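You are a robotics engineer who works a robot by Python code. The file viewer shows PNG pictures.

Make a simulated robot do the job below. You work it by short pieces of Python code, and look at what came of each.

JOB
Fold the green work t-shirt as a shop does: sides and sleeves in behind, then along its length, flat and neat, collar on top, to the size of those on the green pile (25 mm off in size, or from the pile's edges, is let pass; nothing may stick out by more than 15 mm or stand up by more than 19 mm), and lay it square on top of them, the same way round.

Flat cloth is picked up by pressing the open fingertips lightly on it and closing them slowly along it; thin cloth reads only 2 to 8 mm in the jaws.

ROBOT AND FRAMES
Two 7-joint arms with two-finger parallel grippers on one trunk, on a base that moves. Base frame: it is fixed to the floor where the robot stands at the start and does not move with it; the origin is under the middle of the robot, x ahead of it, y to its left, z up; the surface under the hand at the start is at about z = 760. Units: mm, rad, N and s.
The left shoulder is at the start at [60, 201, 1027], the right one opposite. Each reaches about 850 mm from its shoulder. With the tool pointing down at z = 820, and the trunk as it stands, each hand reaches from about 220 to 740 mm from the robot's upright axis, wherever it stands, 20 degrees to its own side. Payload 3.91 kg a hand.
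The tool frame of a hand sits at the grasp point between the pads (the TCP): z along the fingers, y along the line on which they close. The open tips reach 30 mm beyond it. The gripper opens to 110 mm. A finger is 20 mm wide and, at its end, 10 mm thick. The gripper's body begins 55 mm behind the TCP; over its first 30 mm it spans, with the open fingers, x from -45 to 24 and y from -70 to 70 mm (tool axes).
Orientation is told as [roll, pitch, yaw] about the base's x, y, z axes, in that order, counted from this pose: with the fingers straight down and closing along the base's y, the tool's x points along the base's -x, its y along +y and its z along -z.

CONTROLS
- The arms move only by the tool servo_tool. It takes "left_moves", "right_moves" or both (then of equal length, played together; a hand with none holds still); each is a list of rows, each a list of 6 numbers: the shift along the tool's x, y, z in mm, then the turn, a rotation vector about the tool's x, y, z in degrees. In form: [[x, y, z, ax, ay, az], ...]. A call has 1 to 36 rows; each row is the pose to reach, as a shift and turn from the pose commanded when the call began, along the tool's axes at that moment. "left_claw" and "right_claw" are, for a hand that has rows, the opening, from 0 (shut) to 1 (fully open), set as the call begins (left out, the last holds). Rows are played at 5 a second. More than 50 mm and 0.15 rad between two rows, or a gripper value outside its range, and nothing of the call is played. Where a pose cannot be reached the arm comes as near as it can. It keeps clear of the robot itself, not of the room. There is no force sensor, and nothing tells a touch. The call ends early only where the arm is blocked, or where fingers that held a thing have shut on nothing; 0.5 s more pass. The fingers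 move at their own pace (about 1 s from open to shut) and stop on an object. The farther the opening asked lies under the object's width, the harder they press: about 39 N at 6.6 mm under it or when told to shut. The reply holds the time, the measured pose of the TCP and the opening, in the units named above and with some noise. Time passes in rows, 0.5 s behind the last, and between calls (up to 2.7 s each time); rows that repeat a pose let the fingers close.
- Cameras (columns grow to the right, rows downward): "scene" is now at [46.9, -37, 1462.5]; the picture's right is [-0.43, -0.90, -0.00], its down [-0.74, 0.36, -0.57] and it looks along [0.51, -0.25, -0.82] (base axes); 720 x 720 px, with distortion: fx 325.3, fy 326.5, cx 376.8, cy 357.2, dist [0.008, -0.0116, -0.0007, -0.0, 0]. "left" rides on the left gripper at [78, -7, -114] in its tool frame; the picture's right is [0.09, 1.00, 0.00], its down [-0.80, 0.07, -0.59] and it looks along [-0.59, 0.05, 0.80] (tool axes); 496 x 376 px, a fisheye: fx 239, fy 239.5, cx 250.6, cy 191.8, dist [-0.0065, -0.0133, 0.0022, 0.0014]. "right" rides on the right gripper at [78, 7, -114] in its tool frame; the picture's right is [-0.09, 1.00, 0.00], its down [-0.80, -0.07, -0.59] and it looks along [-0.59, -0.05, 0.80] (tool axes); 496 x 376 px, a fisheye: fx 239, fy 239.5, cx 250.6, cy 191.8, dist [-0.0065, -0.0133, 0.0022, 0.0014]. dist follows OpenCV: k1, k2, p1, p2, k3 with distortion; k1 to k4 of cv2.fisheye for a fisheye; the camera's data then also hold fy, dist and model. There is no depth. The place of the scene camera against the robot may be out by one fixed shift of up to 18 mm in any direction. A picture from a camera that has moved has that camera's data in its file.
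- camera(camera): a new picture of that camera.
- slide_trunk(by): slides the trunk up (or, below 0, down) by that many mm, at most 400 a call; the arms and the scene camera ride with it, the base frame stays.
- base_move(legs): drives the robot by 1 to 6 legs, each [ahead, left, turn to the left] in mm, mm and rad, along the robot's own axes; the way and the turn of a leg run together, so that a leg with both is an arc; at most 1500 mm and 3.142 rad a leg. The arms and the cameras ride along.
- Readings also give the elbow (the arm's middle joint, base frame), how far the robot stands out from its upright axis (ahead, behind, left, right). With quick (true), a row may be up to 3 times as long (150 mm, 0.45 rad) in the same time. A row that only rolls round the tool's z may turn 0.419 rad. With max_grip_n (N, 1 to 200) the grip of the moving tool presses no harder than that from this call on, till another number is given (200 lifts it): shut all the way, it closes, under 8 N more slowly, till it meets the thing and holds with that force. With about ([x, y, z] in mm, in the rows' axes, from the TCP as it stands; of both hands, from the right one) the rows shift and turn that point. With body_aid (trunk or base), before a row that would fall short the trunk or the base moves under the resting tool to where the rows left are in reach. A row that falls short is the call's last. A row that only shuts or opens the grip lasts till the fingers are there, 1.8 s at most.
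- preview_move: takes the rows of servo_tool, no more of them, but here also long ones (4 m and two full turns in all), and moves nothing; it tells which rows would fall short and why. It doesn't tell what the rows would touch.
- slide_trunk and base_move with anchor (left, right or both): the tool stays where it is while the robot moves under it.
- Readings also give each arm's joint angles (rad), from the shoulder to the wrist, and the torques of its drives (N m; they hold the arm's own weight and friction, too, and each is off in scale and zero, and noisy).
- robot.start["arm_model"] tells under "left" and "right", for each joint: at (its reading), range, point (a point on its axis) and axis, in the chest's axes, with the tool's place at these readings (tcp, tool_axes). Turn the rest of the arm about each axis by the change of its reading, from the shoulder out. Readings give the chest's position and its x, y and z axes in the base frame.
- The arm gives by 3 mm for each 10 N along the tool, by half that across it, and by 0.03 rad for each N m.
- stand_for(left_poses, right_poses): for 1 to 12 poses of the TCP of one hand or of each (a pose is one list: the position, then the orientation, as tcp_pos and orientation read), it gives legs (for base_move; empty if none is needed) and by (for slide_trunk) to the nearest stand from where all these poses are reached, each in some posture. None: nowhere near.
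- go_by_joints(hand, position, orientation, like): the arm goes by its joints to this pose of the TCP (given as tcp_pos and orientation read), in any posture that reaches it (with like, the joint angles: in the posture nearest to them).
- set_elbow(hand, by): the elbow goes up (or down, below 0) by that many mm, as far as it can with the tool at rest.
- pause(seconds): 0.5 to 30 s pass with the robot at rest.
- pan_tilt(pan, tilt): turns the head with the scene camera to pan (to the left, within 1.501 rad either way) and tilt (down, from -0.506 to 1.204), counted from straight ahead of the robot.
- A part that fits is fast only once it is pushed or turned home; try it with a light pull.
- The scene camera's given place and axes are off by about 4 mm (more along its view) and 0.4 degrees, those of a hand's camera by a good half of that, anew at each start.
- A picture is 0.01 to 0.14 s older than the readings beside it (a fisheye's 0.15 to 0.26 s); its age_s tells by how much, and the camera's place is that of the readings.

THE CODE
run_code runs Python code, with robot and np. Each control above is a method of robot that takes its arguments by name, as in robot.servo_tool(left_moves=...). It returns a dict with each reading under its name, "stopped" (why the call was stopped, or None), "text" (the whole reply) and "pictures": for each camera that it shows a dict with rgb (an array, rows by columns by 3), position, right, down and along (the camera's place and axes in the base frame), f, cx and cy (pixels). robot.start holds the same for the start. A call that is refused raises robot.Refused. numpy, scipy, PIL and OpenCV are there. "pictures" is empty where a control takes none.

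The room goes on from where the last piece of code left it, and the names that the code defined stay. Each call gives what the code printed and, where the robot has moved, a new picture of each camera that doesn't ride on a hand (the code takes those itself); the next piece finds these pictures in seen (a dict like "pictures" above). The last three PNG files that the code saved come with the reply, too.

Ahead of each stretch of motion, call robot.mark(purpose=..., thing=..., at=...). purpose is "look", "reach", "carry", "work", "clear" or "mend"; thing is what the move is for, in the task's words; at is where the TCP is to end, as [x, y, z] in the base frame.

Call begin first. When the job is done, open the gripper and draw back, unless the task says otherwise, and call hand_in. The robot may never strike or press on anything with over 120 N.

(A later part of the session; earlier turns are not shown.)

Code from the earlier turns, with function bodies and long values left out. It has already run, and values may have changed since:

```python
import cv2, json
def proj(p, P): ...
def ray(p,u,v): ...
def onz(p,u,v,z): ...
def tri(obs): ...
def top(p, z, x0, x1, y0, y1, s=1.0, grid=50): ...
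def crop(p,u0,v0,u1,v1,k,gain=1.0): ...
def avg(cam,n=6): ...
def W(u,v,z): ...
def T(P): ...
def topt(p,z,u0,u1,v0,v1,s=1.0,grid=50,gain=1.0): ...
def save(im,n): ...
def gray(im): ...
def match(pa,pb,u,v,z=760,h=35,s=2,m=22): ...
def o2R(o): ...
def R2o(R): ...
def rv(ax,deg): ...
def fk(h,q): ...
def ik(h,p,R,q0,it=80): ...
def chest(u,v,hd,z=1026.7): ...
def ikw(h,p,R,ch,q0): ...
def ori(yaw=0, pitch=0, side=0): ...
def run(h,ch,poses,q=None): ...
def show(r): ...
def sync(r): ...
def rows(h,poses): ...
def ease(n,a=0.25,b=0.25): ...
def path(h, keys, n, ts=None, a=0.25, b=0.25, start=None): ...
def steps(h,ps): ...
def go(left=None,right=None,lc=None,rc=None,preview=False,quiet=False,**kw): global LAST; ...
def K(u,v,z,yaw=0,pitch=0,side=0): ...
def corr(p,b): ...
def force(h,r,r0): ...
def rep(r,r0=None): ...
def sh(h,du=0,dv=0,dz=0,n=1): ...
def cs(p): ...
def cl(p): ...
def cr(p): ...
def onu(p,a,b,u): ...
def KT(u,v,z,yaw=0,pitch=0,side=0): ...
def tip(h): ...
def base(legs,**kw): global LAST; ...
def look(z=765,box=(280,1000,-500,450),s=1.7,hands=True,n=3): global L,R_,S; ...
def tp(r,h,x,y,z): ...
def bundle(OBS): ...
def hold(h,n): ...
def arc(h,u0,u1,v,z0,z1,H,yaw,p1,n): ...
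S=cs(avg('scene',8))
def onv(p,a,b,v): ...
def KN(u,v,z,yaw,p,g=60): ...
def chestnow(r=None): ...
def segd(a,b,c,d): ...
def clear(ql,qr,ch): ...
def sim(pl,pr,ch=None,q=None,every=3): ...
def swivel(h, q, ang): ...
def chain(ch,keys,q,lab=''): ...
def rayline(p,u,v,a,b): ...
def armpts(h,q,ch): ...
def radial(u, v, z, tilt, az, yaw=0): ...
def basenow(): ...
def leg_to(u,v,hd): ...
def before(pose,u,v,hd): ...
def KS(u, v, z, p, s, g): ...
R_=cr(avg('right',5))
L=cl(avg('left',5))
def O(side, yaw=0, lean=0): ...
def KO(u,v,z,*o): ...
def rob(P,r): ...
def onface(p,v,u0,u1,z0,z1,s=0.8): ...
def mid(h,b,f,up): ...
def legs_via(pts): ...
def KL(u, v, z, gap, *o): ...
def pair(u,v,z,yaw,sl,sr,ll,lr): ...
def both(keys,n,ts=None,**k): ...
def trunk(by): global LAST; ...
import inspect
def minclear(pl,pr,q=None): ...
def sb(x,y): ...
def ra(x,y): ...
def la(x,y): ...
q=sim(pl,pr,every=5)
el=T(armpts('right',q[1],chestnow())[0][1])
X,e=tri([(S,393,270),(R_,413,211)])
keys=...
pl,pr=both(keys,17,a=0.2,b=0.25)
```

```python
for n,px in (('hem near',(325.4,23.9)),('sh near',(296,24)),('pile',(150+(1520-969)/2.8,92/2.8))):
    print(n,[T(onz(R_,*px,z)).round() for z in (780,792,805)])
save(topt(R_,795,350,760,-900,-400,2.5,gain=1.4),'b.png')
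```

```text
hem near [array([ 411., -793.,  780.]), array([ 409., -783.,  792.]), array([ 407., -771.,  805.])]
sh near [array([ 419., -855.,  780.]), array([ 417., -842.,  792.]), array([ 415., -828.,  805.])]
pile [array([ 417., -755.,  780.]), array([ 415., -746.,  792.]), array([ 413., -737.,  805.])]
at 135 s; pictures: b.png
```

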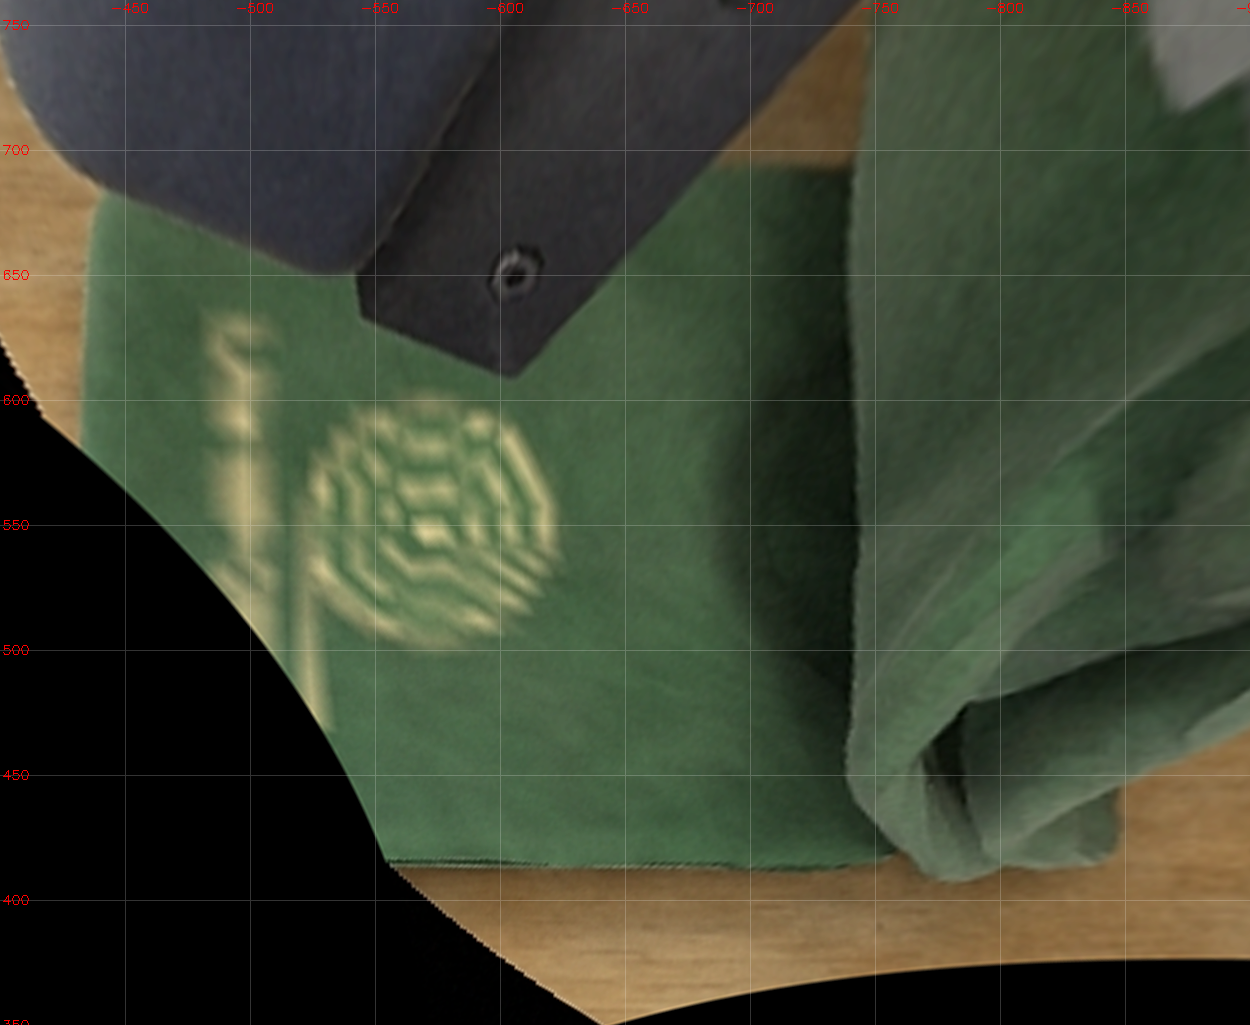

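```python
keys=[(566,-565,915,0,-58,-58,6,10),(566,-500,852,0,-60,-60,6,10),(566,-468,822,0,-62,-62,6,10)]
pl,pr=both(keys,15,a=0.2,b=0.35)
go(pl,pr,preview=True)
print(minclear(pl,pr))
robot.mark(purpose='carry',thing='green work t-shirt',at=((pl[-1][0]+pr[-1][0])/2).round().tolist())
r=go(pl,pr)
look(z=805,box=(330,780,-880,-330),s=2.6)
save(crop(S,280,250,480,420,7,1.4),'b.png')
save(np.hstack([crop(L,100,0,446,260,2.8,1.5),crop(R_,100,0,446,260,2.8,1.5)]),'a.png')
```

```text
left 15 max step [2.3998e+01 1.2000e-02]
right 15 max step [2.3998e+01 1.2000e-02]
every row is in reach
(np.float64(35.0), np.float64(0.3))
left uvz [ 651.9 -441.6  836.2] z-axis [ 0.107 -0.879 -0.465] y-axis [ 0.001  0.467 -0.884] gap 6.0 q [1.311, 1.318, 0.881, 1.513, 0.515, 0.204, -0.74]
right uvz [ 472.1 -442.3  836.4] z-axis [ 0.169 -0.868 -0.466] y-axis [-0.     0.473 -0.881] gap 5.7 q [-1.187, 1.847, -0.286, 0.859, -1.103, 1.114, 0.791]
base [  21.4 -171.5    0. ] hd -57.97 chest z 1139.3 t 138.3 stopped None
at 138 s; pictures: scene, c.png, b.png, a.png
```

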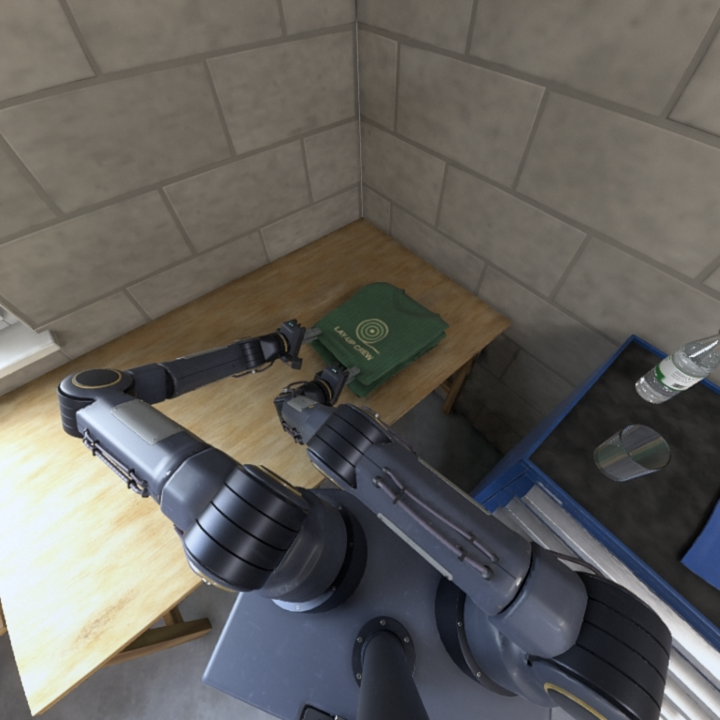

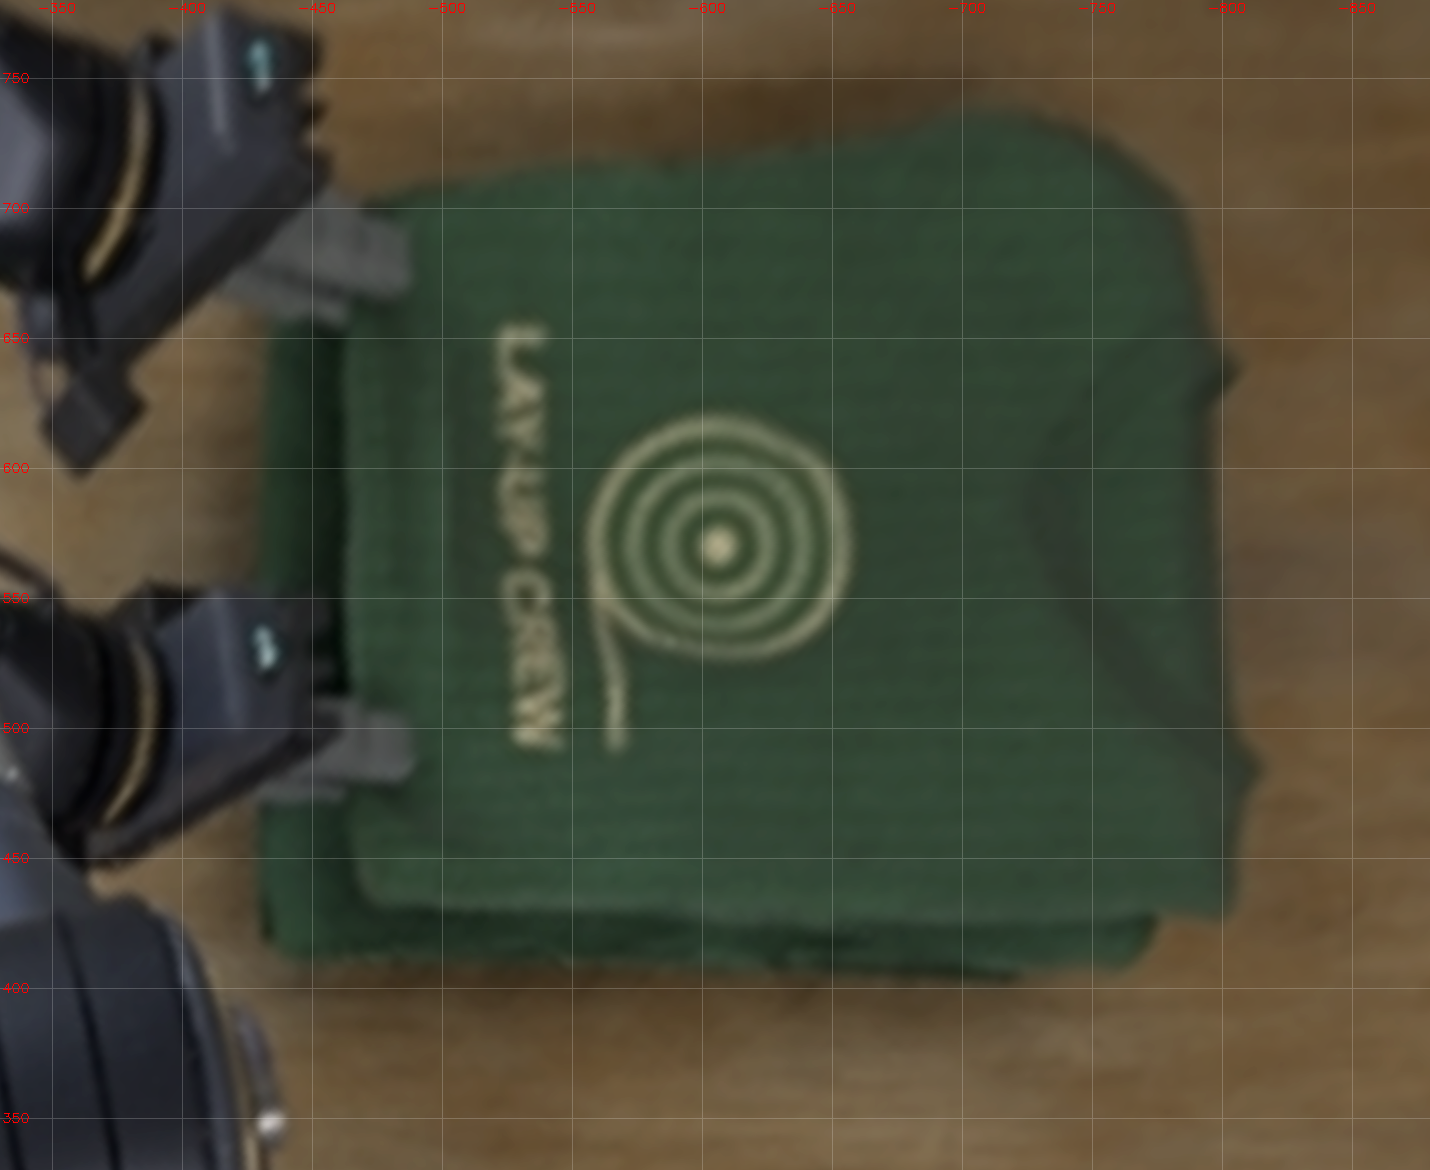

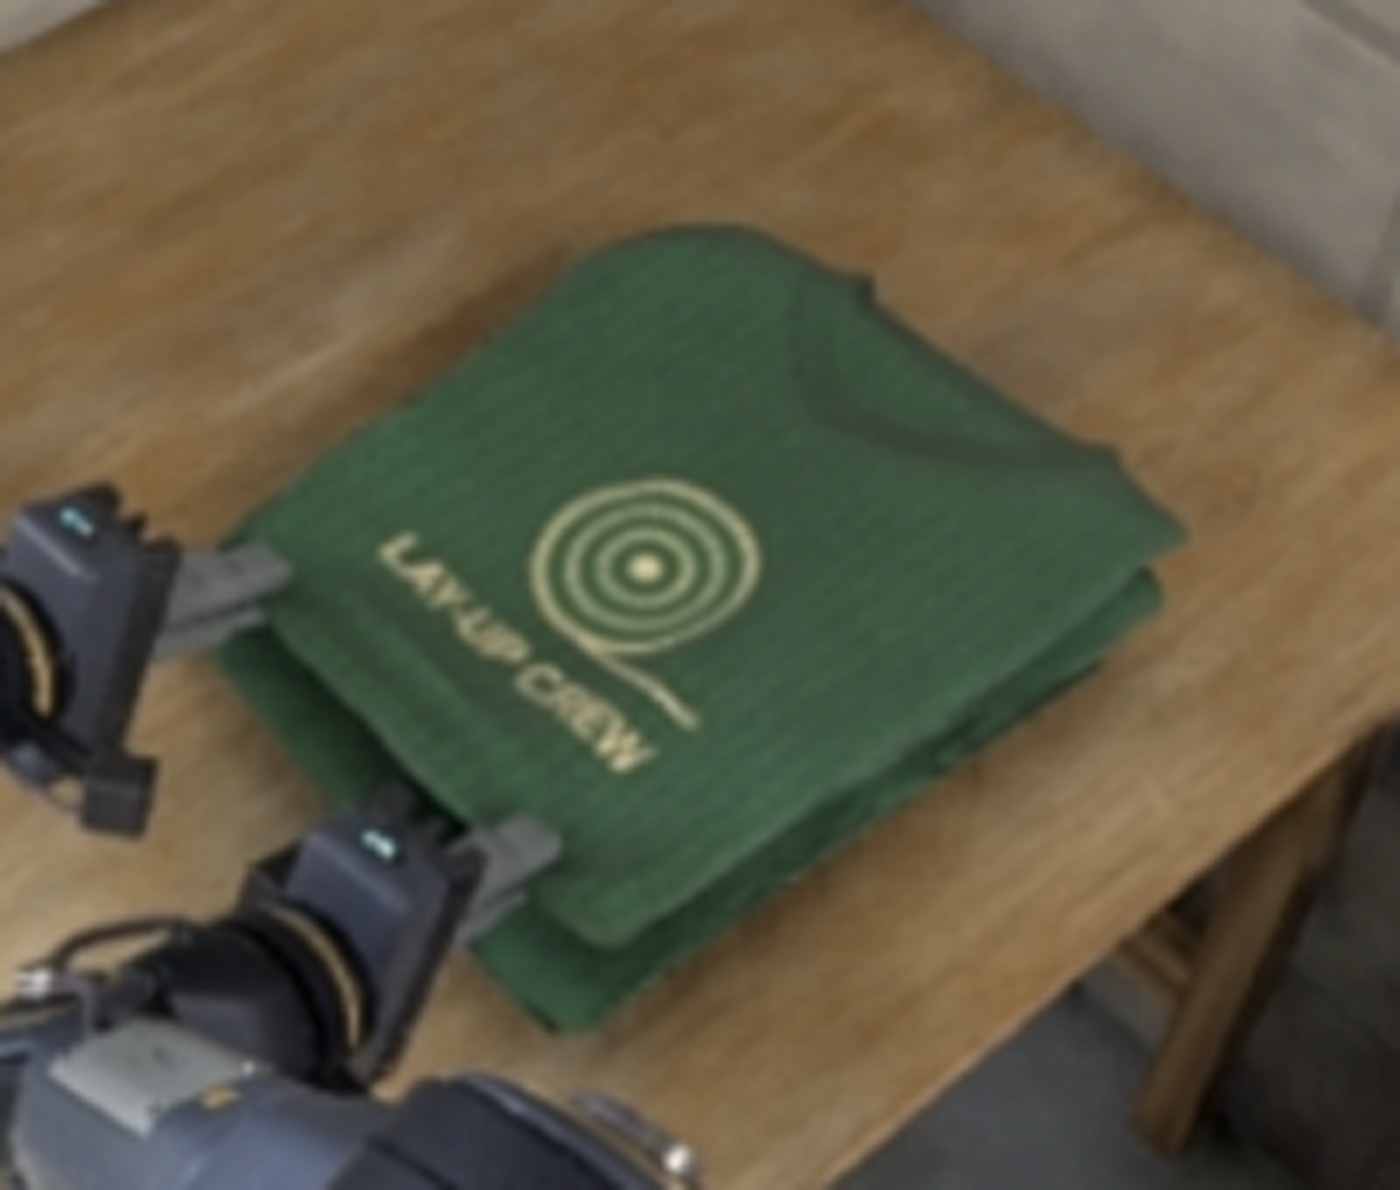

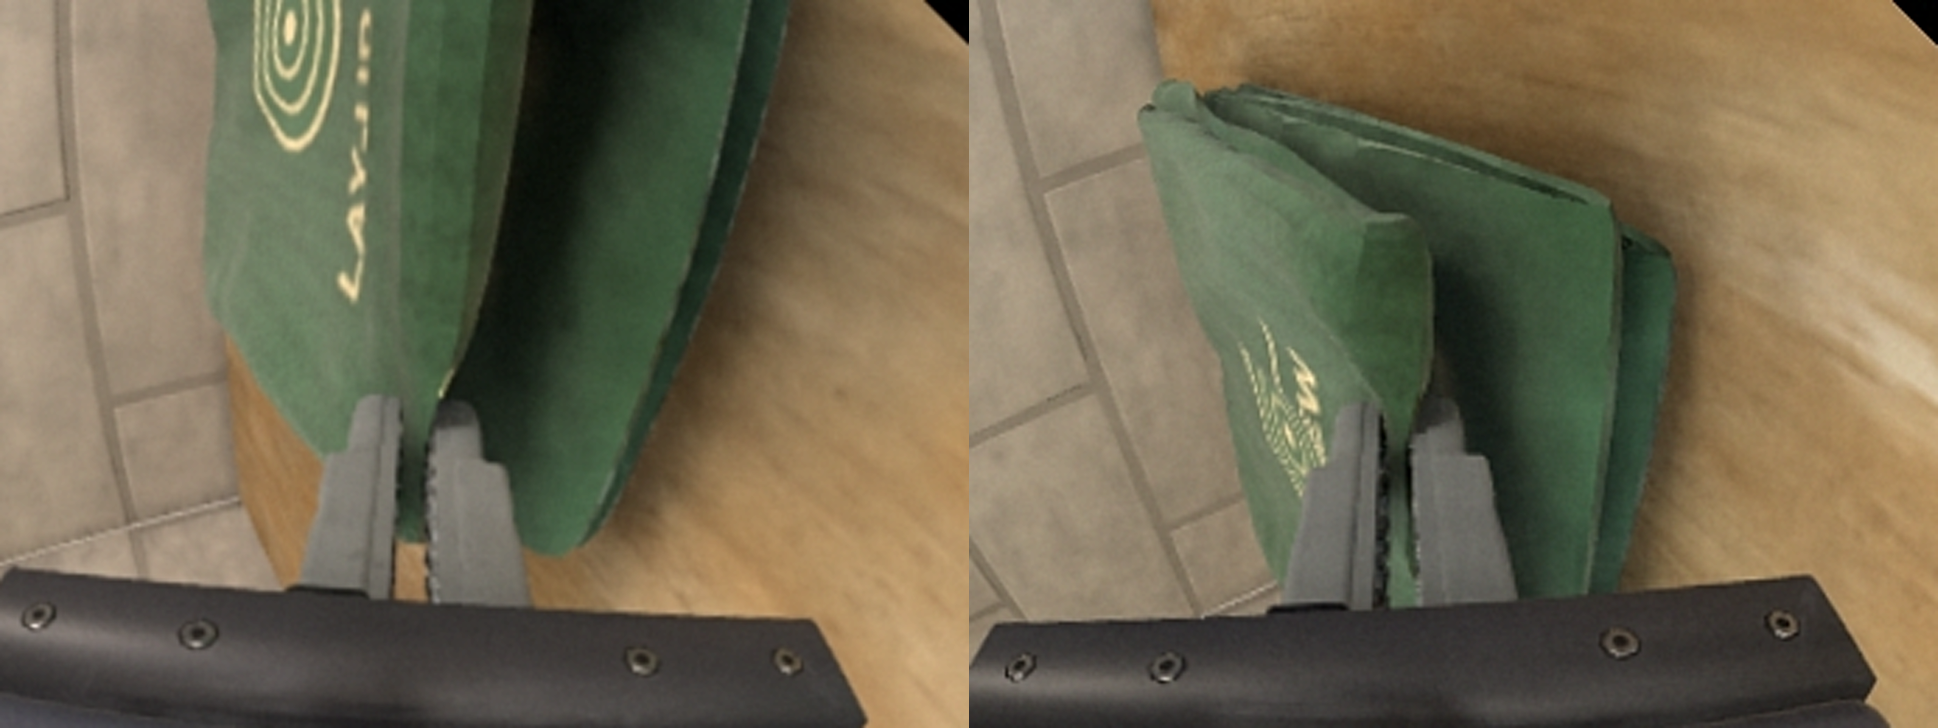

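```python
S=cs(avg('scene',8));L=cl(avg('left',5));R_=cr(avg('right',5))
def enh(im,lo=20,hi=130):
    return np.clip((im.astype(float)-lo)*255/(hi-lo),0,255).astype(np.uint8)
save(enh(crop(S,335,265,425,335,14,1.0),25,120),'b.png')
save(np.hstack([enh(crop(L,150,40,270,200,7,1.0),30,140),enh(crop(R_,140,10,280,170,7,1.0),30,140)]),'a.png')
print(T(S['position']),T(L['position']),T(R_['position']))
```

```text
[  82.30670095 -199.51484144 1585.43176077] [ 563.43840501 -346.97322555  890.16251093] [ 376.81312396 -352.18160271  880.07782631]
at 138 s; pictures: b.png, a.png
```

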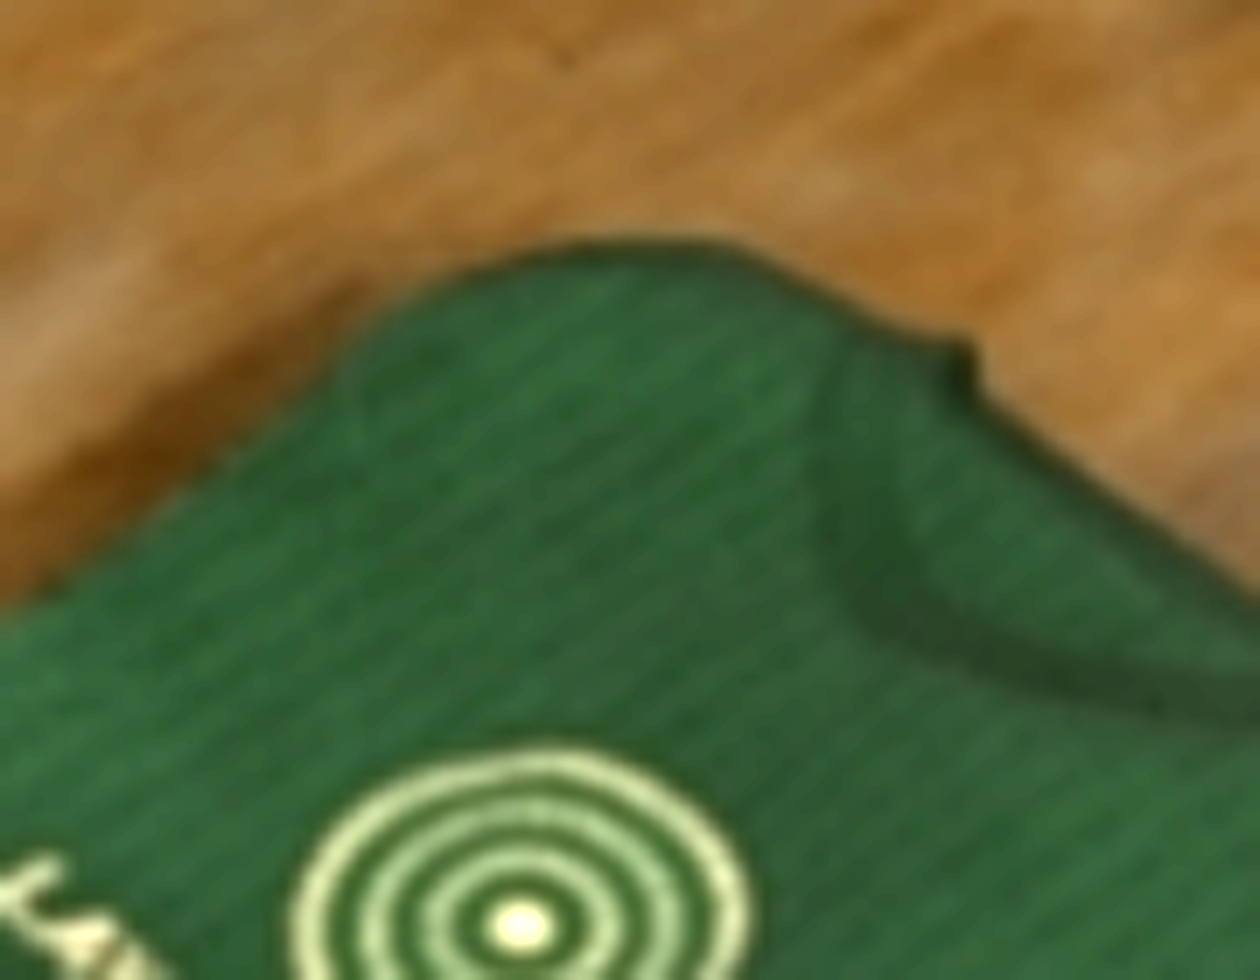

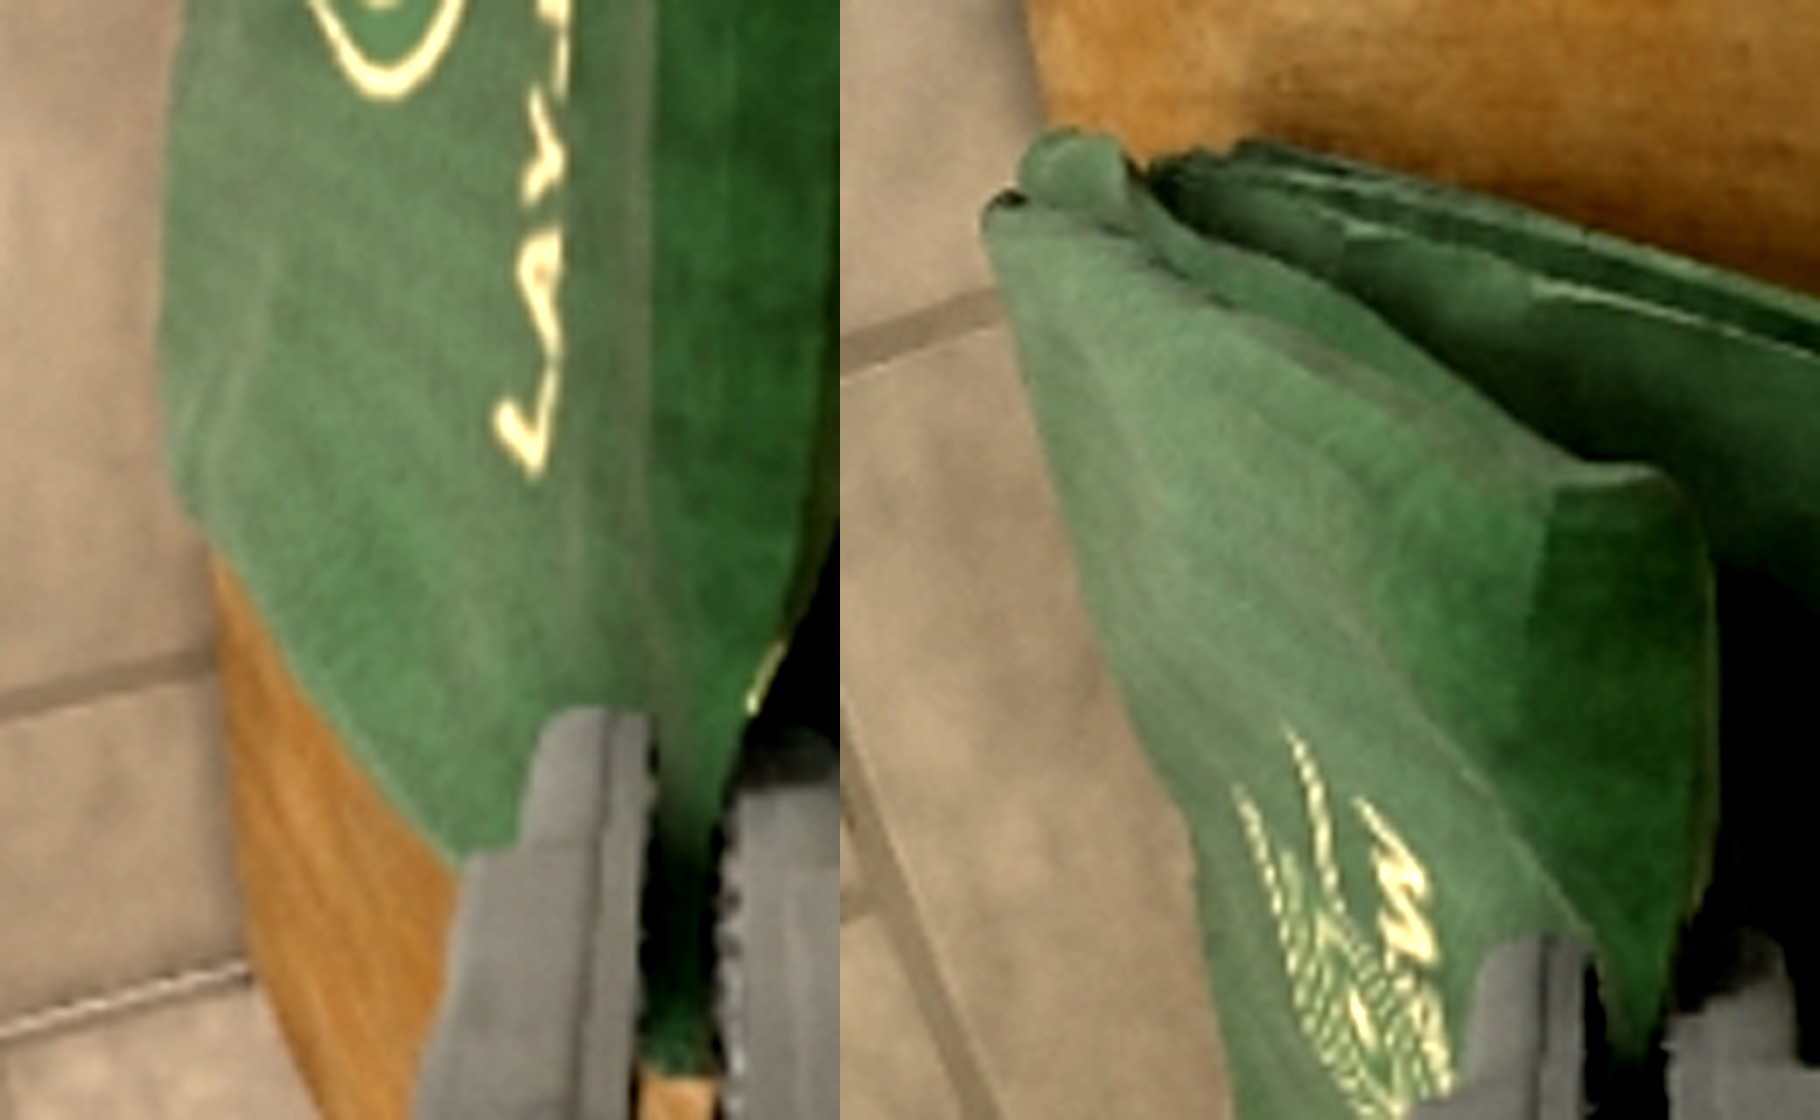

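```python
def silh(p,rows,x0,x1):
    im=p['rgb'].astype(float); g=(im[...,1]-im[...,0])/(im.sum(-1)+1)
    out=[]
    for y in rows:
        a=g[y,x0:x1]; i=np.argmax(a>0.02)
        if i>0: out.append((x0+i-1+(0.02-a[i-1])/(a[i]-a[i-1]),y))
    return out
for px in silh(L,range(0,165,8),140,260):
    print(np.round(px,1),[T(onv(L,*px,v)).round() for v in (-600,-700,-740,-770)])
X,e=tri([(S,335+522/14,265+925/14),(L,100+290/2.8,30/2.8)]);print('logo',T(X).round(),e)
X,e=tri([(S,280+382/7,250+555/7),(L,150+535/7,40+470/7)]);print('L',T(X).round(),e)
for px in silh(R_,range(36,160,8),140,260):
    print(np.round(px,1),[T(onv(R_,*px,v)).round() for v in (-600,-700,-740,-770)])
```

```text
[174.8   0. ] [array([ 739., -337.,  843.]), array([ 773., -431.,  824.]), array([ 786., -469.,  816.]), array([ 796., -498.,  811.])]
[176.   8.] [array([ 748., -333.,  841.]), array([ 784., -427.,  822.]), array([ 799., -464.,  814.]), array([ 810., -492.,  808.])]
[177.7  16. ] [array([ 756., -330.,  839.]), array([ 795., -422.,  819.]), array([ 812., -458.,  811.]), array([ 824., -486.,  805.])]
[177.6  24. ] [array([ 763., -327.,  839.]), array([ 807., -417.,  819.]), array([ 824., -453.,  811.]), array([ 837., -480.,  805.])]
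[177.5  32. ] [array([ 772., -323.,  839.]), array([ 818., -412.,  819.]), array([ 837., -448.,  811.]), array([ 850., -474.,  805.])]
[177.9  40. ] [array([ 780., -320.,  839.]), array([ 829., -407.,  818.]), array([ 849., -443.,  810.]), array([ 864., -469.,  804.])]
[176.  48.] [array([ 787., -316.,  841.]), array([ 840., -403.,  821.]), array([ 862., -437.,  813.]), array([ 877., -463.,  807.])]
[175.3  56. ] [array([ 796., -313.,  841.]), array([ 851., -398.,  822.]), array([ 873., -432.,  814.]), array([ 891., -457.,  809.])]
[174.3  64. ] [array([ 804., -309.,  843.]), array([ 862., -393.,  824.]), array([ 886., -426.,  816.]), array([ 905., -451.,  811.])]
[174.  72.] [array([ 812., -306.,  843.]), array([ 874., -388.,  825.]), array([ 899., -421.,  817.]), array([ 917., -446.,  812.])]
[174.  80.] [array([ 820., -302.,  844.]), array([ 886., -383.,  825.]), array([ 912., -415.,  818.]), array([ 932., -440.,  812.])]
[173.3  88. ] [array([ 829., -299.,  845.]), array([ 897., -378.,  827.]), array([ 925., -410.,  820.]), array([ 946., -434.,  814.])]
[173.8  96. ] [array([ 838., -295.,  845.]), array([ 910., -373.,  827.]), array([ 939., -404.,  820.]), array([ 961., -427.,  814.])]
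[174.6 104. ] [array([ 846., -291.,  844.]), array([ 922., -368.,  826.]), array([ 953., -398.,  819.]), array([ 975., -421.,  814.])]
[177.6 112. ] [array([ 856., -287.,  842.]), array([ 936., -362.,  822.]), array([ 968., -392.,  815.]), array([ 992., -414.,  809.])]
[183.6 120. ] [array([ 867., -282.,  835.]), array([ 951., -356.,  813.]), array([ 985., -384.,  804.]), array([1009., -407.,  798.])]
[188.2 128. ] [array([ 877., -278.,  830.]), array([ 966., -349.,  806.]), array([1001., -377.,  797.]), array([1028., -399.,  789.])]
[192.5 136. ] [array([ 889., -273.,  825.]), array([ 982., -342.,  799.]), array([1019., -370.,  789.]), array([1047., -390.,  781.])]
[198.7 144. ] [array([ 901., -268.,  817.]), array([ 999., -335.,  789.]), array([1038., -362.,  777.]), array([1067., -382.,  769.])]
[204.8 152. ] [array([ 914., -262.,  809.]), array([1018., -327.,  778.]), array([1058., -353.,  765.]), array([1089., -372.,  755.])]
[212.2 160. ] [array([ 929., -256.,  799.]), array([1037., -319.,  763.]), array([1080., -344.,  749.]), array([1113., -362.,  738.])]
logo [ 562. -602.  813.] [np.float64(1.1692568018124205), np.float64(1.1692568018123193)]
L [ 641. -518.  816.] [np.float64(0.2789058873162553), np.float64(0.27890588731630706)]
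[165.7  36. ] [array([ 603., -395.,  840.]), array([ 652., -483.,  823.]), array([ 671., -518.,  817.]), array([ 686., -545.,  812.])]
[161.5  44. ] [array([ 610., -392.,  845.]), array([ 661., -479.,  831.]), array([ 681., -514.,  826.]), array([ 696., -540.,  821.])]
[164.  52.] [array([ 619., -388.,  845.]), array([ 673., -474.,  830.]), array([ 694., -508.,  825.]), array([ 711., -534.,  820.])]
[166.3  60. ] [array([ 627., -385.,  844.]), array([ 684., -469.,  830.]), array([ 707., -503.,  824.]), array([ 724., -528.,  820.])]
[167.8  68. ] [array([ 636., -381.,  845.]), array([ 696., -464.,  830.]), array([ 720., -497.,  825.]), array([ 738., -522.,  820.])]
[170.  76.] [array([ 644., -378.,  844.]), array([ 708., -459.,  830.]), array([ 734., -492.,  824.]), array([ 753., -516.,  820.])]
[172.6  84. ] [array([ 652., -374.,  844.]), array([ 720., -454.,  829.]), array([ 747., -486.,  823.]), array([ 768., -510.,  819.])]
[175.  92.] [array([ 661., -370.,  843.]), array([ 733., -448.,  828.]), array([ 761., -480.,  823.]), array([ 782., -503.,  818.])]
[177.3 100. ] [array([ 670., -366.,  843.]), array([ 746., -443.,  828.]), array([ 775., -474.,  822.]), array([ 798., -497.,  818.])]
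[180.6 108. ] [array([ 681., -362.,  842.]), array([ 759., -437.,  826.]), array([ 791., -467.,  820.]), array([ 814., -490.,  815.])]
[183.8 116. ] [array([ 691., -358.,  840.]), array([ 773., -431.,  824.]), array([ 806., -461.,  818.]), array([ 831., -483.,  813.])]
[188.6 124. ] [array([ 702., -353.,  837.]), array([ 789., -425.,  820.]), array([ 824., -453.,  813.]), array([ 849., -475.,  808.])]
[191.3 132. ] [array([ 712., -349.,  837.]), array([ 804., -418.,  819.]), array([ 840., -446.,  812.]), array([ 868., -467.,  807.])]
[191.6 140. ] [array([ 722., -344.,  839.]), array([ 817., -412.,  822.]), array([ 855., -440.,  816.]), array([ 884., -460.,  811.])]
[192.7 148. ] [array([ 732., -340.,  840.]), array([ 832., -406.,  824.]), array([ 872., -433.,  818.]), array([ 902., -452.,  813.])]
[194.1 156. ] [array([ 743., -335.,  841.]), array([ 848., -399.,  826.]), array([ 889., -425.,  819.]), array([ 921., -444.,  815.])]
at 138 s; pictures: none, as the robot has not moved
```

```python
def gness(p):
    im=p['rgb'].astype(np.float32); return (im[...,1]-im[...,0])/(im.sum(-1)+1)
gS=gness(S)
def samp(g,uv): 
    uv=np.asarray(uv,np.float32).reshape(-1,1,2); return cv2.remap(g,uv[...,0],uv[...,1],cv2.INTER_LINEAR).ravel()
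print(gS[300,380],gS[275,380])
for px in silh(L,range(64,165,6),140,260):
    d=ray(L,*px); ts=np.arange(150,560,1.0); P=L['position']+ts[:,None]*d
    g=samp(gS,proj(S,P)); i=np.where(g>0.0)[0]
    print(np.round(px,1),T(P[i[-1]]).round() if len(i) else None)
save(np.hstack([topt(S,815,380,760,-850,-400,2,gain=1.5),topt(L,815,380,760,-850,-400,2,gain=1.3)]),'b.png')
```

```text
0.10273973 -0.085427135
[174.3  64. ] [ 659. -789.  807.]
[173.8  70. ] [ 670. -786.  809.]
[174.2  76. ] [ 680. -782.  809.]
[173.8  82. ] [ 691. -779.  811.]
[173.3  88. ] [ 699. -768.  815.]
[173.8  94. ] [ 707. -757.  816.]
[174.8 100. ] [ 714. -743.  818.]
[174.7 106. ] [ 718. -724.  822.]
[177.6 112. ] [ 724. -710.  820.]
[182.4 118. ] [ 727. -690.  817.]
[186. 124.] [ 708. -630.  826.]
[189.3 130. ] [ 701. -599.  829.]
[192.5 136. ] [ 697. -576.  831.]
[197. 142.] [ 698. -564.  830.]
[201.8 148. ] [ 699. -552.  828.]
[206.2 154. ] [ 699. -539.  828.]
[212.2 160. ] [ 701. -529.  825.]
at 138 s; pictures: b.png
```

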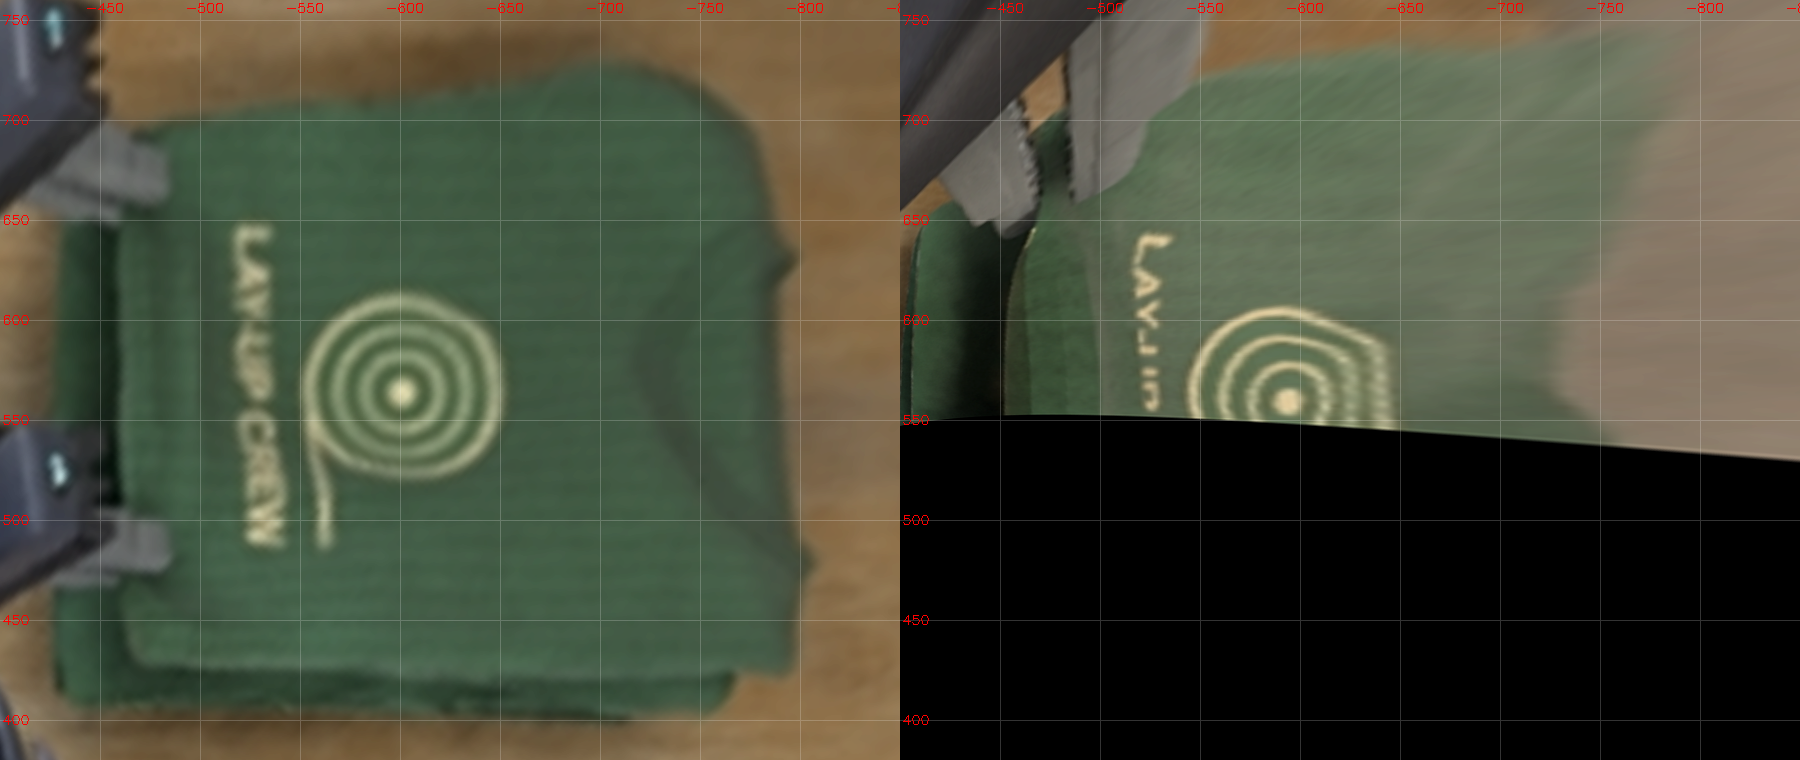

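```python
pl,pr=both([(560,-445,812,-1.2,-62,-62,6,10)],5,a=0.3,b=0.4)
robot.mark(purpose='carry',thing='green work t-shirt',at=((pl[-1][0]+pr[-1][0])/2).round().tolist())
r=go(pl,pr)
look(z=812,box=(330,780,-880,-330),s=2.6)
save(np.hstack([crop(L,100,0,446,260,2.8,1.5),crop(R_,100,0,446,260,2.8,1.5)]),'a.png')
```

```text
left uvz [ 646.1 -420.3  826.3] z-axis [ 0.089 -0.881 -0.466] y-axis [ 0.006  0.468 -0.884] gap 6.0 q [1.36, 1.323, 0.867, 1.531, 0.494, 0.246, -0.761]
right uvz [ 466.3 -417.6  826.4] z-axis [ 0.155 -0.874 -0.46 ] y-axis [ 0.011  0.467 -0.884] gap 5.7 q [-1.223, 1.887, -0.264, 0.82, -1.075, 1.169, 0.806]
base [  21.4 -171.5    0. ] hd -57.97 chest z 1139.3 t 139.6 stopped None
at 140 s; pictures: scene, c.png, a.png
```

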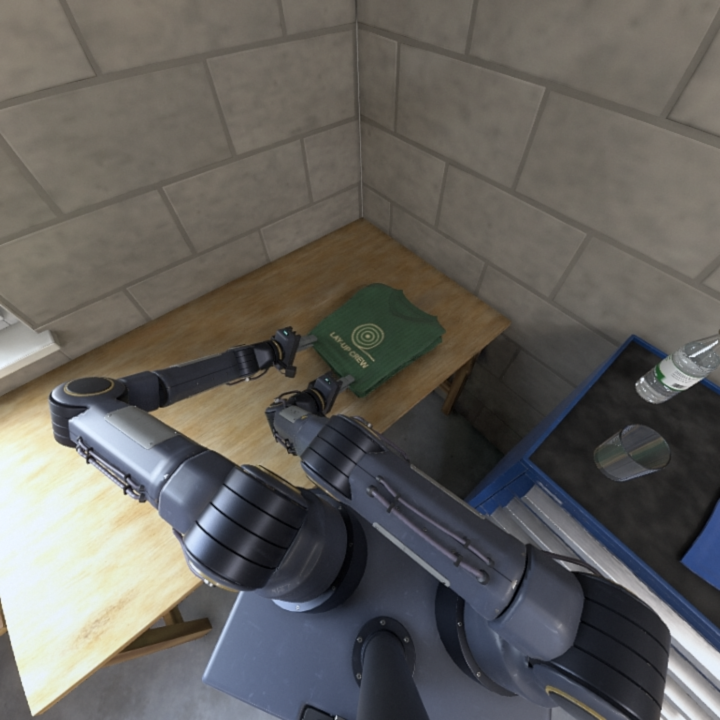

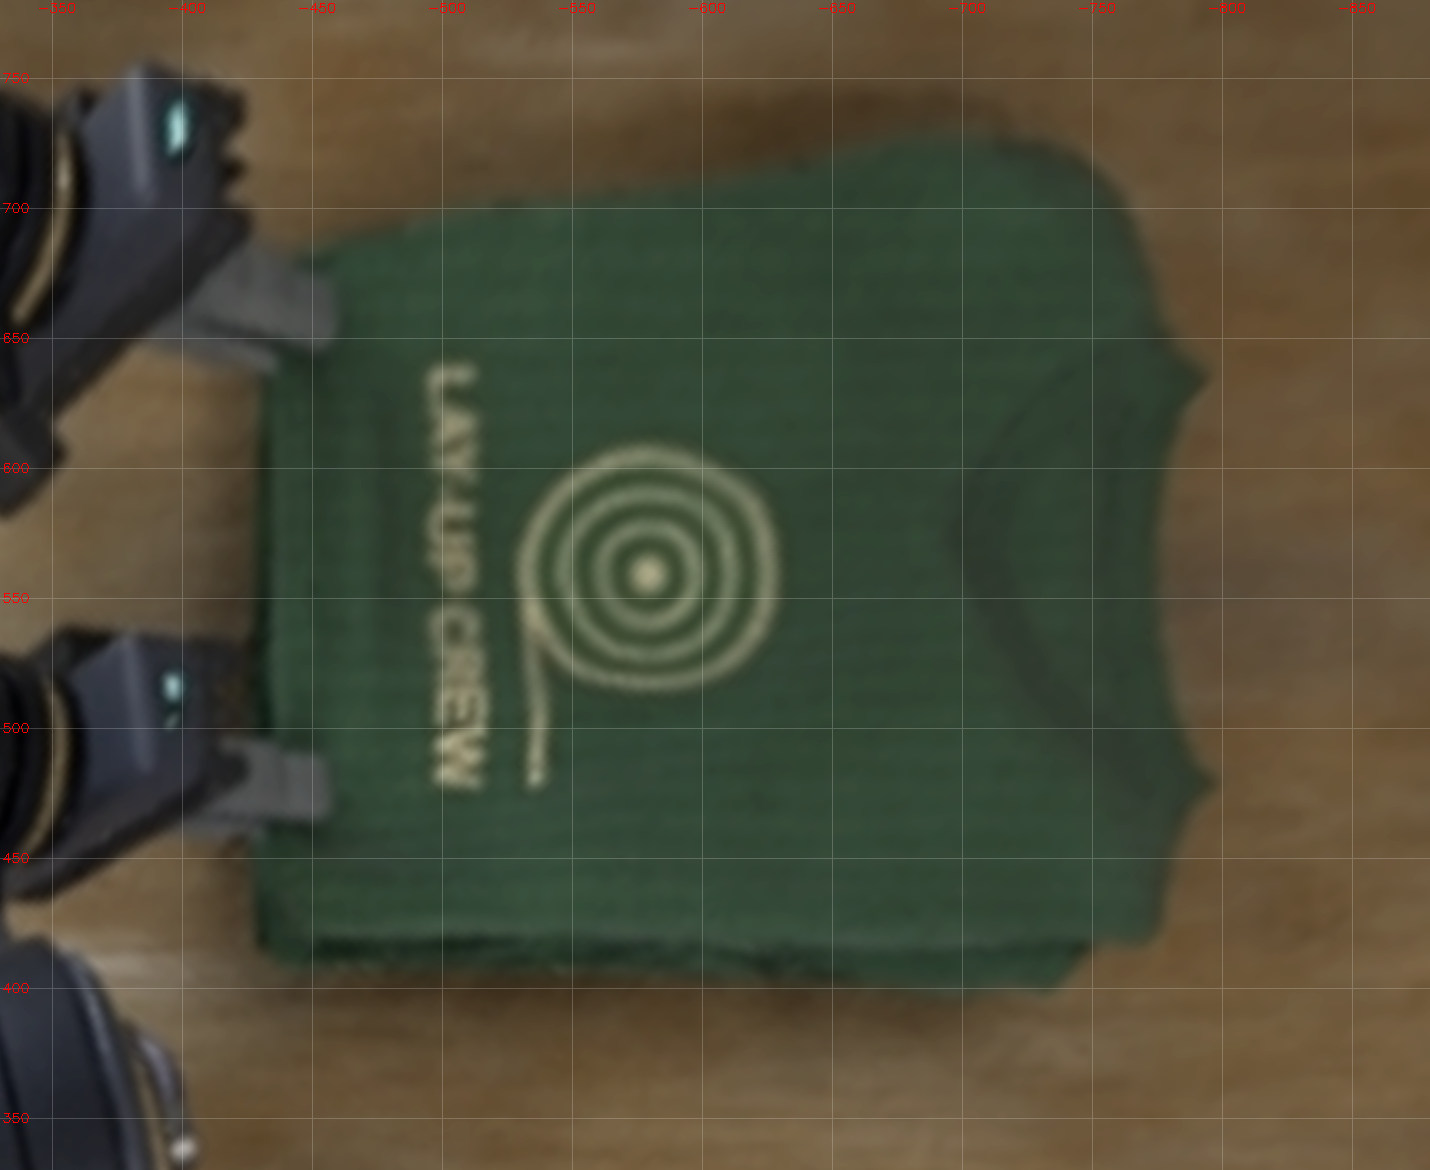

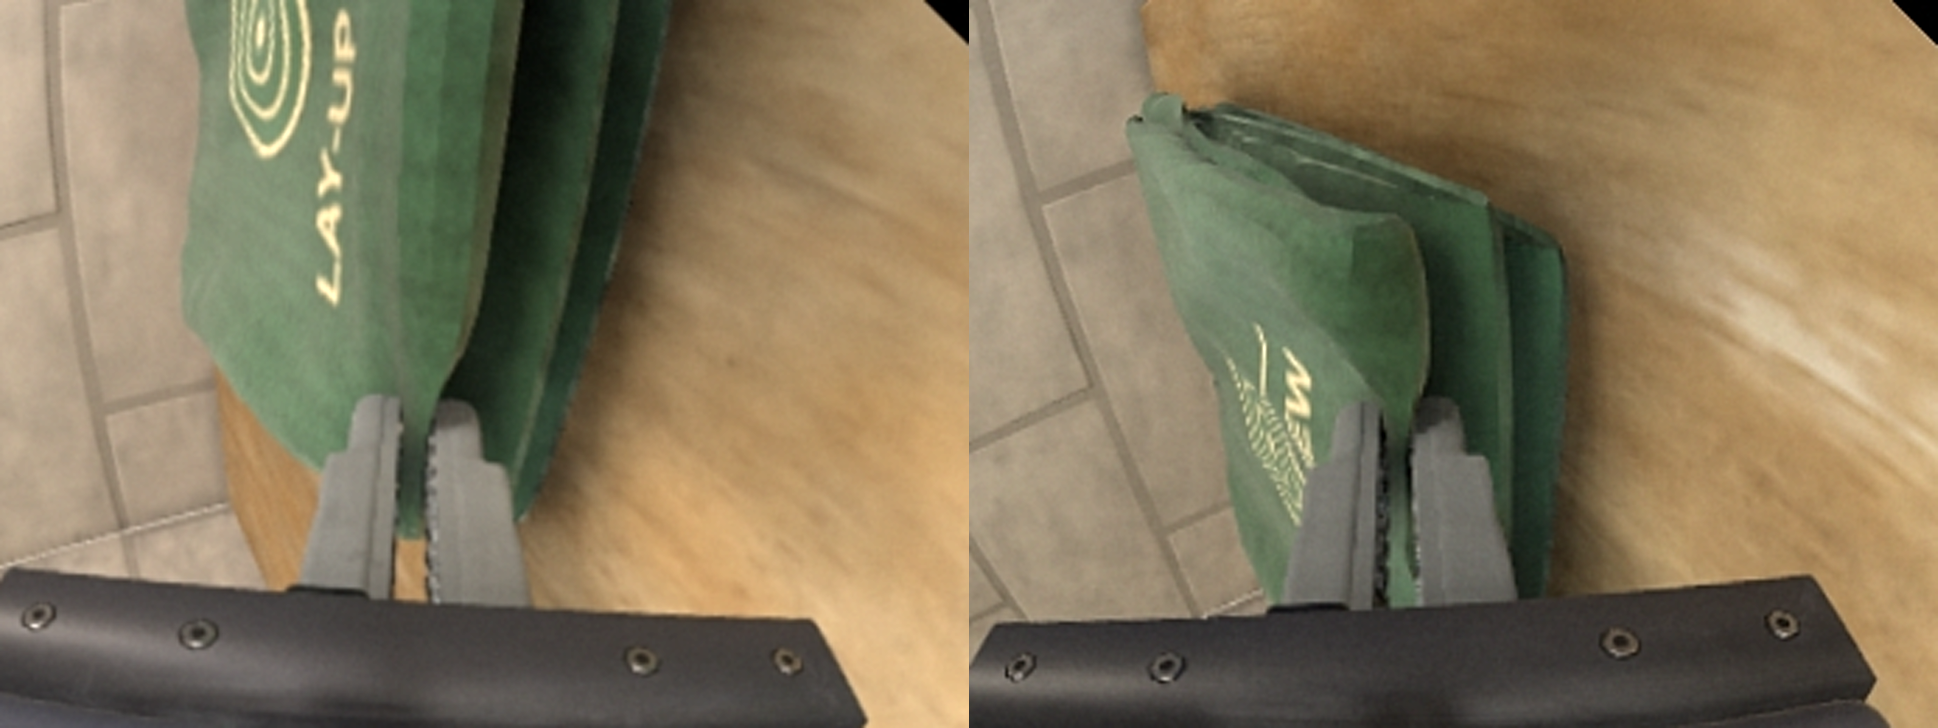

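```python
S=cs(avg('scene',6));L=cl(avg('left',4));R_=cr(avg('right',4)); gS=gness(S)
for n,px in (('hem',(168.2,33.2)),('hem top',(162,38)),('hem bot',(177,38)),('collar half',(157.5,42.9))): print(n,[onv(R_,*px,v) for v in (-700,-738,-770)])
for px in silh(L,range(76,165,6),140,260):
    d=ray(L,*px); ts=np.arange(150,560,1.0); P=L['position']+ts[:,None]*d
    g=samp(gS,proj(S,P)); i=np.where(g>0.0)[0]
    print(np.round(px,1),T(P[i[-1]]).round() if len(i) else None)
save(np.hstack([enh(crop(L,150,40,270,200,7,1.0),30,140),enh(crop(R_,140,10,280,170,7,1.0),30,140)]),'a.png')
save(enh(crop(S,335,270,455,400,10,1.0),25,120),'b.png')
print(robot.start['text'][:1500])
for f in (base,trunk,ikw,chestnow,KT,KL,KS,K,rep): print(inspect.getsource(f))
```

```text
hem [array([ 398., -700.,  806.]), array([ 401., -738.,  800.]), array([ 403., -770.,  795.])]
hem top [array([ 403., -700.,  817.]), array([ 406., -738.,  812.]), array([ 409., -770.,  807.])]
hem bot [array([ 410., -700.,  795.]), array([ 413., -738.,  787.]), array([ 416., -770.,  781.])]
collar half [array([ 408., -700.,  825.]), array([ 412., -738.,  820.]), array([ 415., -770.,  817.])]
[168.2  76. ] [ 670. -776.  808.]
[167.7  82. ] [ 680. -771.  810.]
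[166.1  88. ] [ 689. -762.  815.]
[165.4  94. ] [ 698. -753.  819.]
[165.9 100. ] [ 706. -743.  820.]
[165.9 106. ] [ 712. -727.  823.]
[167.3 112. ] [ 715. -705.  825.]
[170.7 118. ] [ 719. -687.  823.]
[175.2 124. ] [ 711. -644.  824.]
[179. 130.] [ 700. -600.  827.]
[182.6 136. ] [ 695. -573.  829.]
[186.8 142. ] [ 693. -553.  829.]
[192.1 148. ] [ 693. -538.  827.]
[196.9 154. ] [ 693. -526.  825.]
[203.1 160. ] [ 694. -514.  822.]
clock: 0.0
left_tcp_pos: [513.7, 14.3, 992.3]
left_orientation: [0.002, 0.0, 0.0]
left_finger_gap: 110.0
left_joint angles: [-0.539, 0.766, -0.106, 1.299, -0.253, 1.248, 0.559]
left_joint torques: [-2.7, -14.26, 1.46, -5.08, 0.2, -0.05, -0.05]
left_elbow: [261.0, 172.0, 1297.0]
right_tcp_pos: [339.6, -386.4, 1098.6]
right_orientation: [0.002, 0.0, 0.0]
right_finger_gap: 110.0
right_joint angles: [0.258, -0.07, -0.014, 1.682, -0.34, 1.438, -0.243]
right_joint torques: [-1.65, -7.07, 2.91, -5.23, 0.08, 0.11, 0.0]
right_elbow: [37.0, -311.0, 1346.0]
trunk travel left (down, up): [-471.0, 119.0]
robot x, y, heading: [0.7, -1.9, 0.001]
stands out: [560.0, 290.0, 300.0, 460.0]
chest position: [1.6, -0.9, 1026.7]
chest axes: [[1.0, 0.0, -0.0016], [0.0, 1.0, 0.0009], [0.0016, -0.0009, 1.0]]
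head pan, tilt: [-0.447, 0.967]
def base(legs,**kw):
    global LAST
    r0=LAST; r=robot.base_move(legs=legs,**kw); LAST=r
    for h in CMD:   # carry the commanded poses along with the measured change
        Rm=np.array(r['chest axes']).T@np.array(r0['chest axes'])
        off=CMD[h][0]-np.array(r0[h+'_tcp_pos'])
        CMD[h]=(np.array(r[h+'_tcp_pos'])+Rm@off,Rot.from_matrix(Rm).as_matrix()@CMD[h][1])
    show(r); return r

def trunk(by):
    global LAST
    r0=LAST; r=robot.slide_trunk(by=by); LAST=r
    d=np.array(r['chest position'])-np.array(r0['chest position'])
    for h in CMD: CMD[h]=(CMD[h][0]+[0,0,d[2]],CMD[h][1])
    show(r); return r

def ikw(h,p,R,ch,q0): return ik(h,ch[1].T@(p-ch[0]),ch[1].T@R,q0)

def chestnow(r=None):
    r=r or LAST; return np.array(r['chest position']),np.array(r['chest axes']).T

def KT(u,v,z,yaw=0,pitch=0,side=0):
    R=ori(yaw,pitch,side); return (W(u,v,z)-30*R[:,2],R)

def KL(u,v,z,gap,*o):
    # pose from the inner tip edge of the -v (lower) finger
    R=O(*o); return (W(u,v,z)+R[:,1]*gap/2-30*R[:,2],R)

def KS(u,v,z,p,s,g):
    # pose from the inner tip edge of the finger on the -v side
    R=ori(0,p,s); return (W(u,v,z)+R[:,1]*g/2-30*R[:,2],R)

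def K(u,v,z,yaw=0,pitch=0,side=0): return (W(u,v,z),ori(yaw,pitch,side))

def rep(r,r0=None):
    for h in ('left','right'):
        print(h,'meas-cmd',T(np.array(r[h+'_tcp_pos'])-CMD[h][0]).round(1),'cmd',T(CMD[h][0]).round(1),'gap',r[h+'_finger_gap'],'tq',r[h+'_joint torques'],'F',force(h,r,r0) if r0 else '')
at 140 s; pictures: a.png, b.png
```

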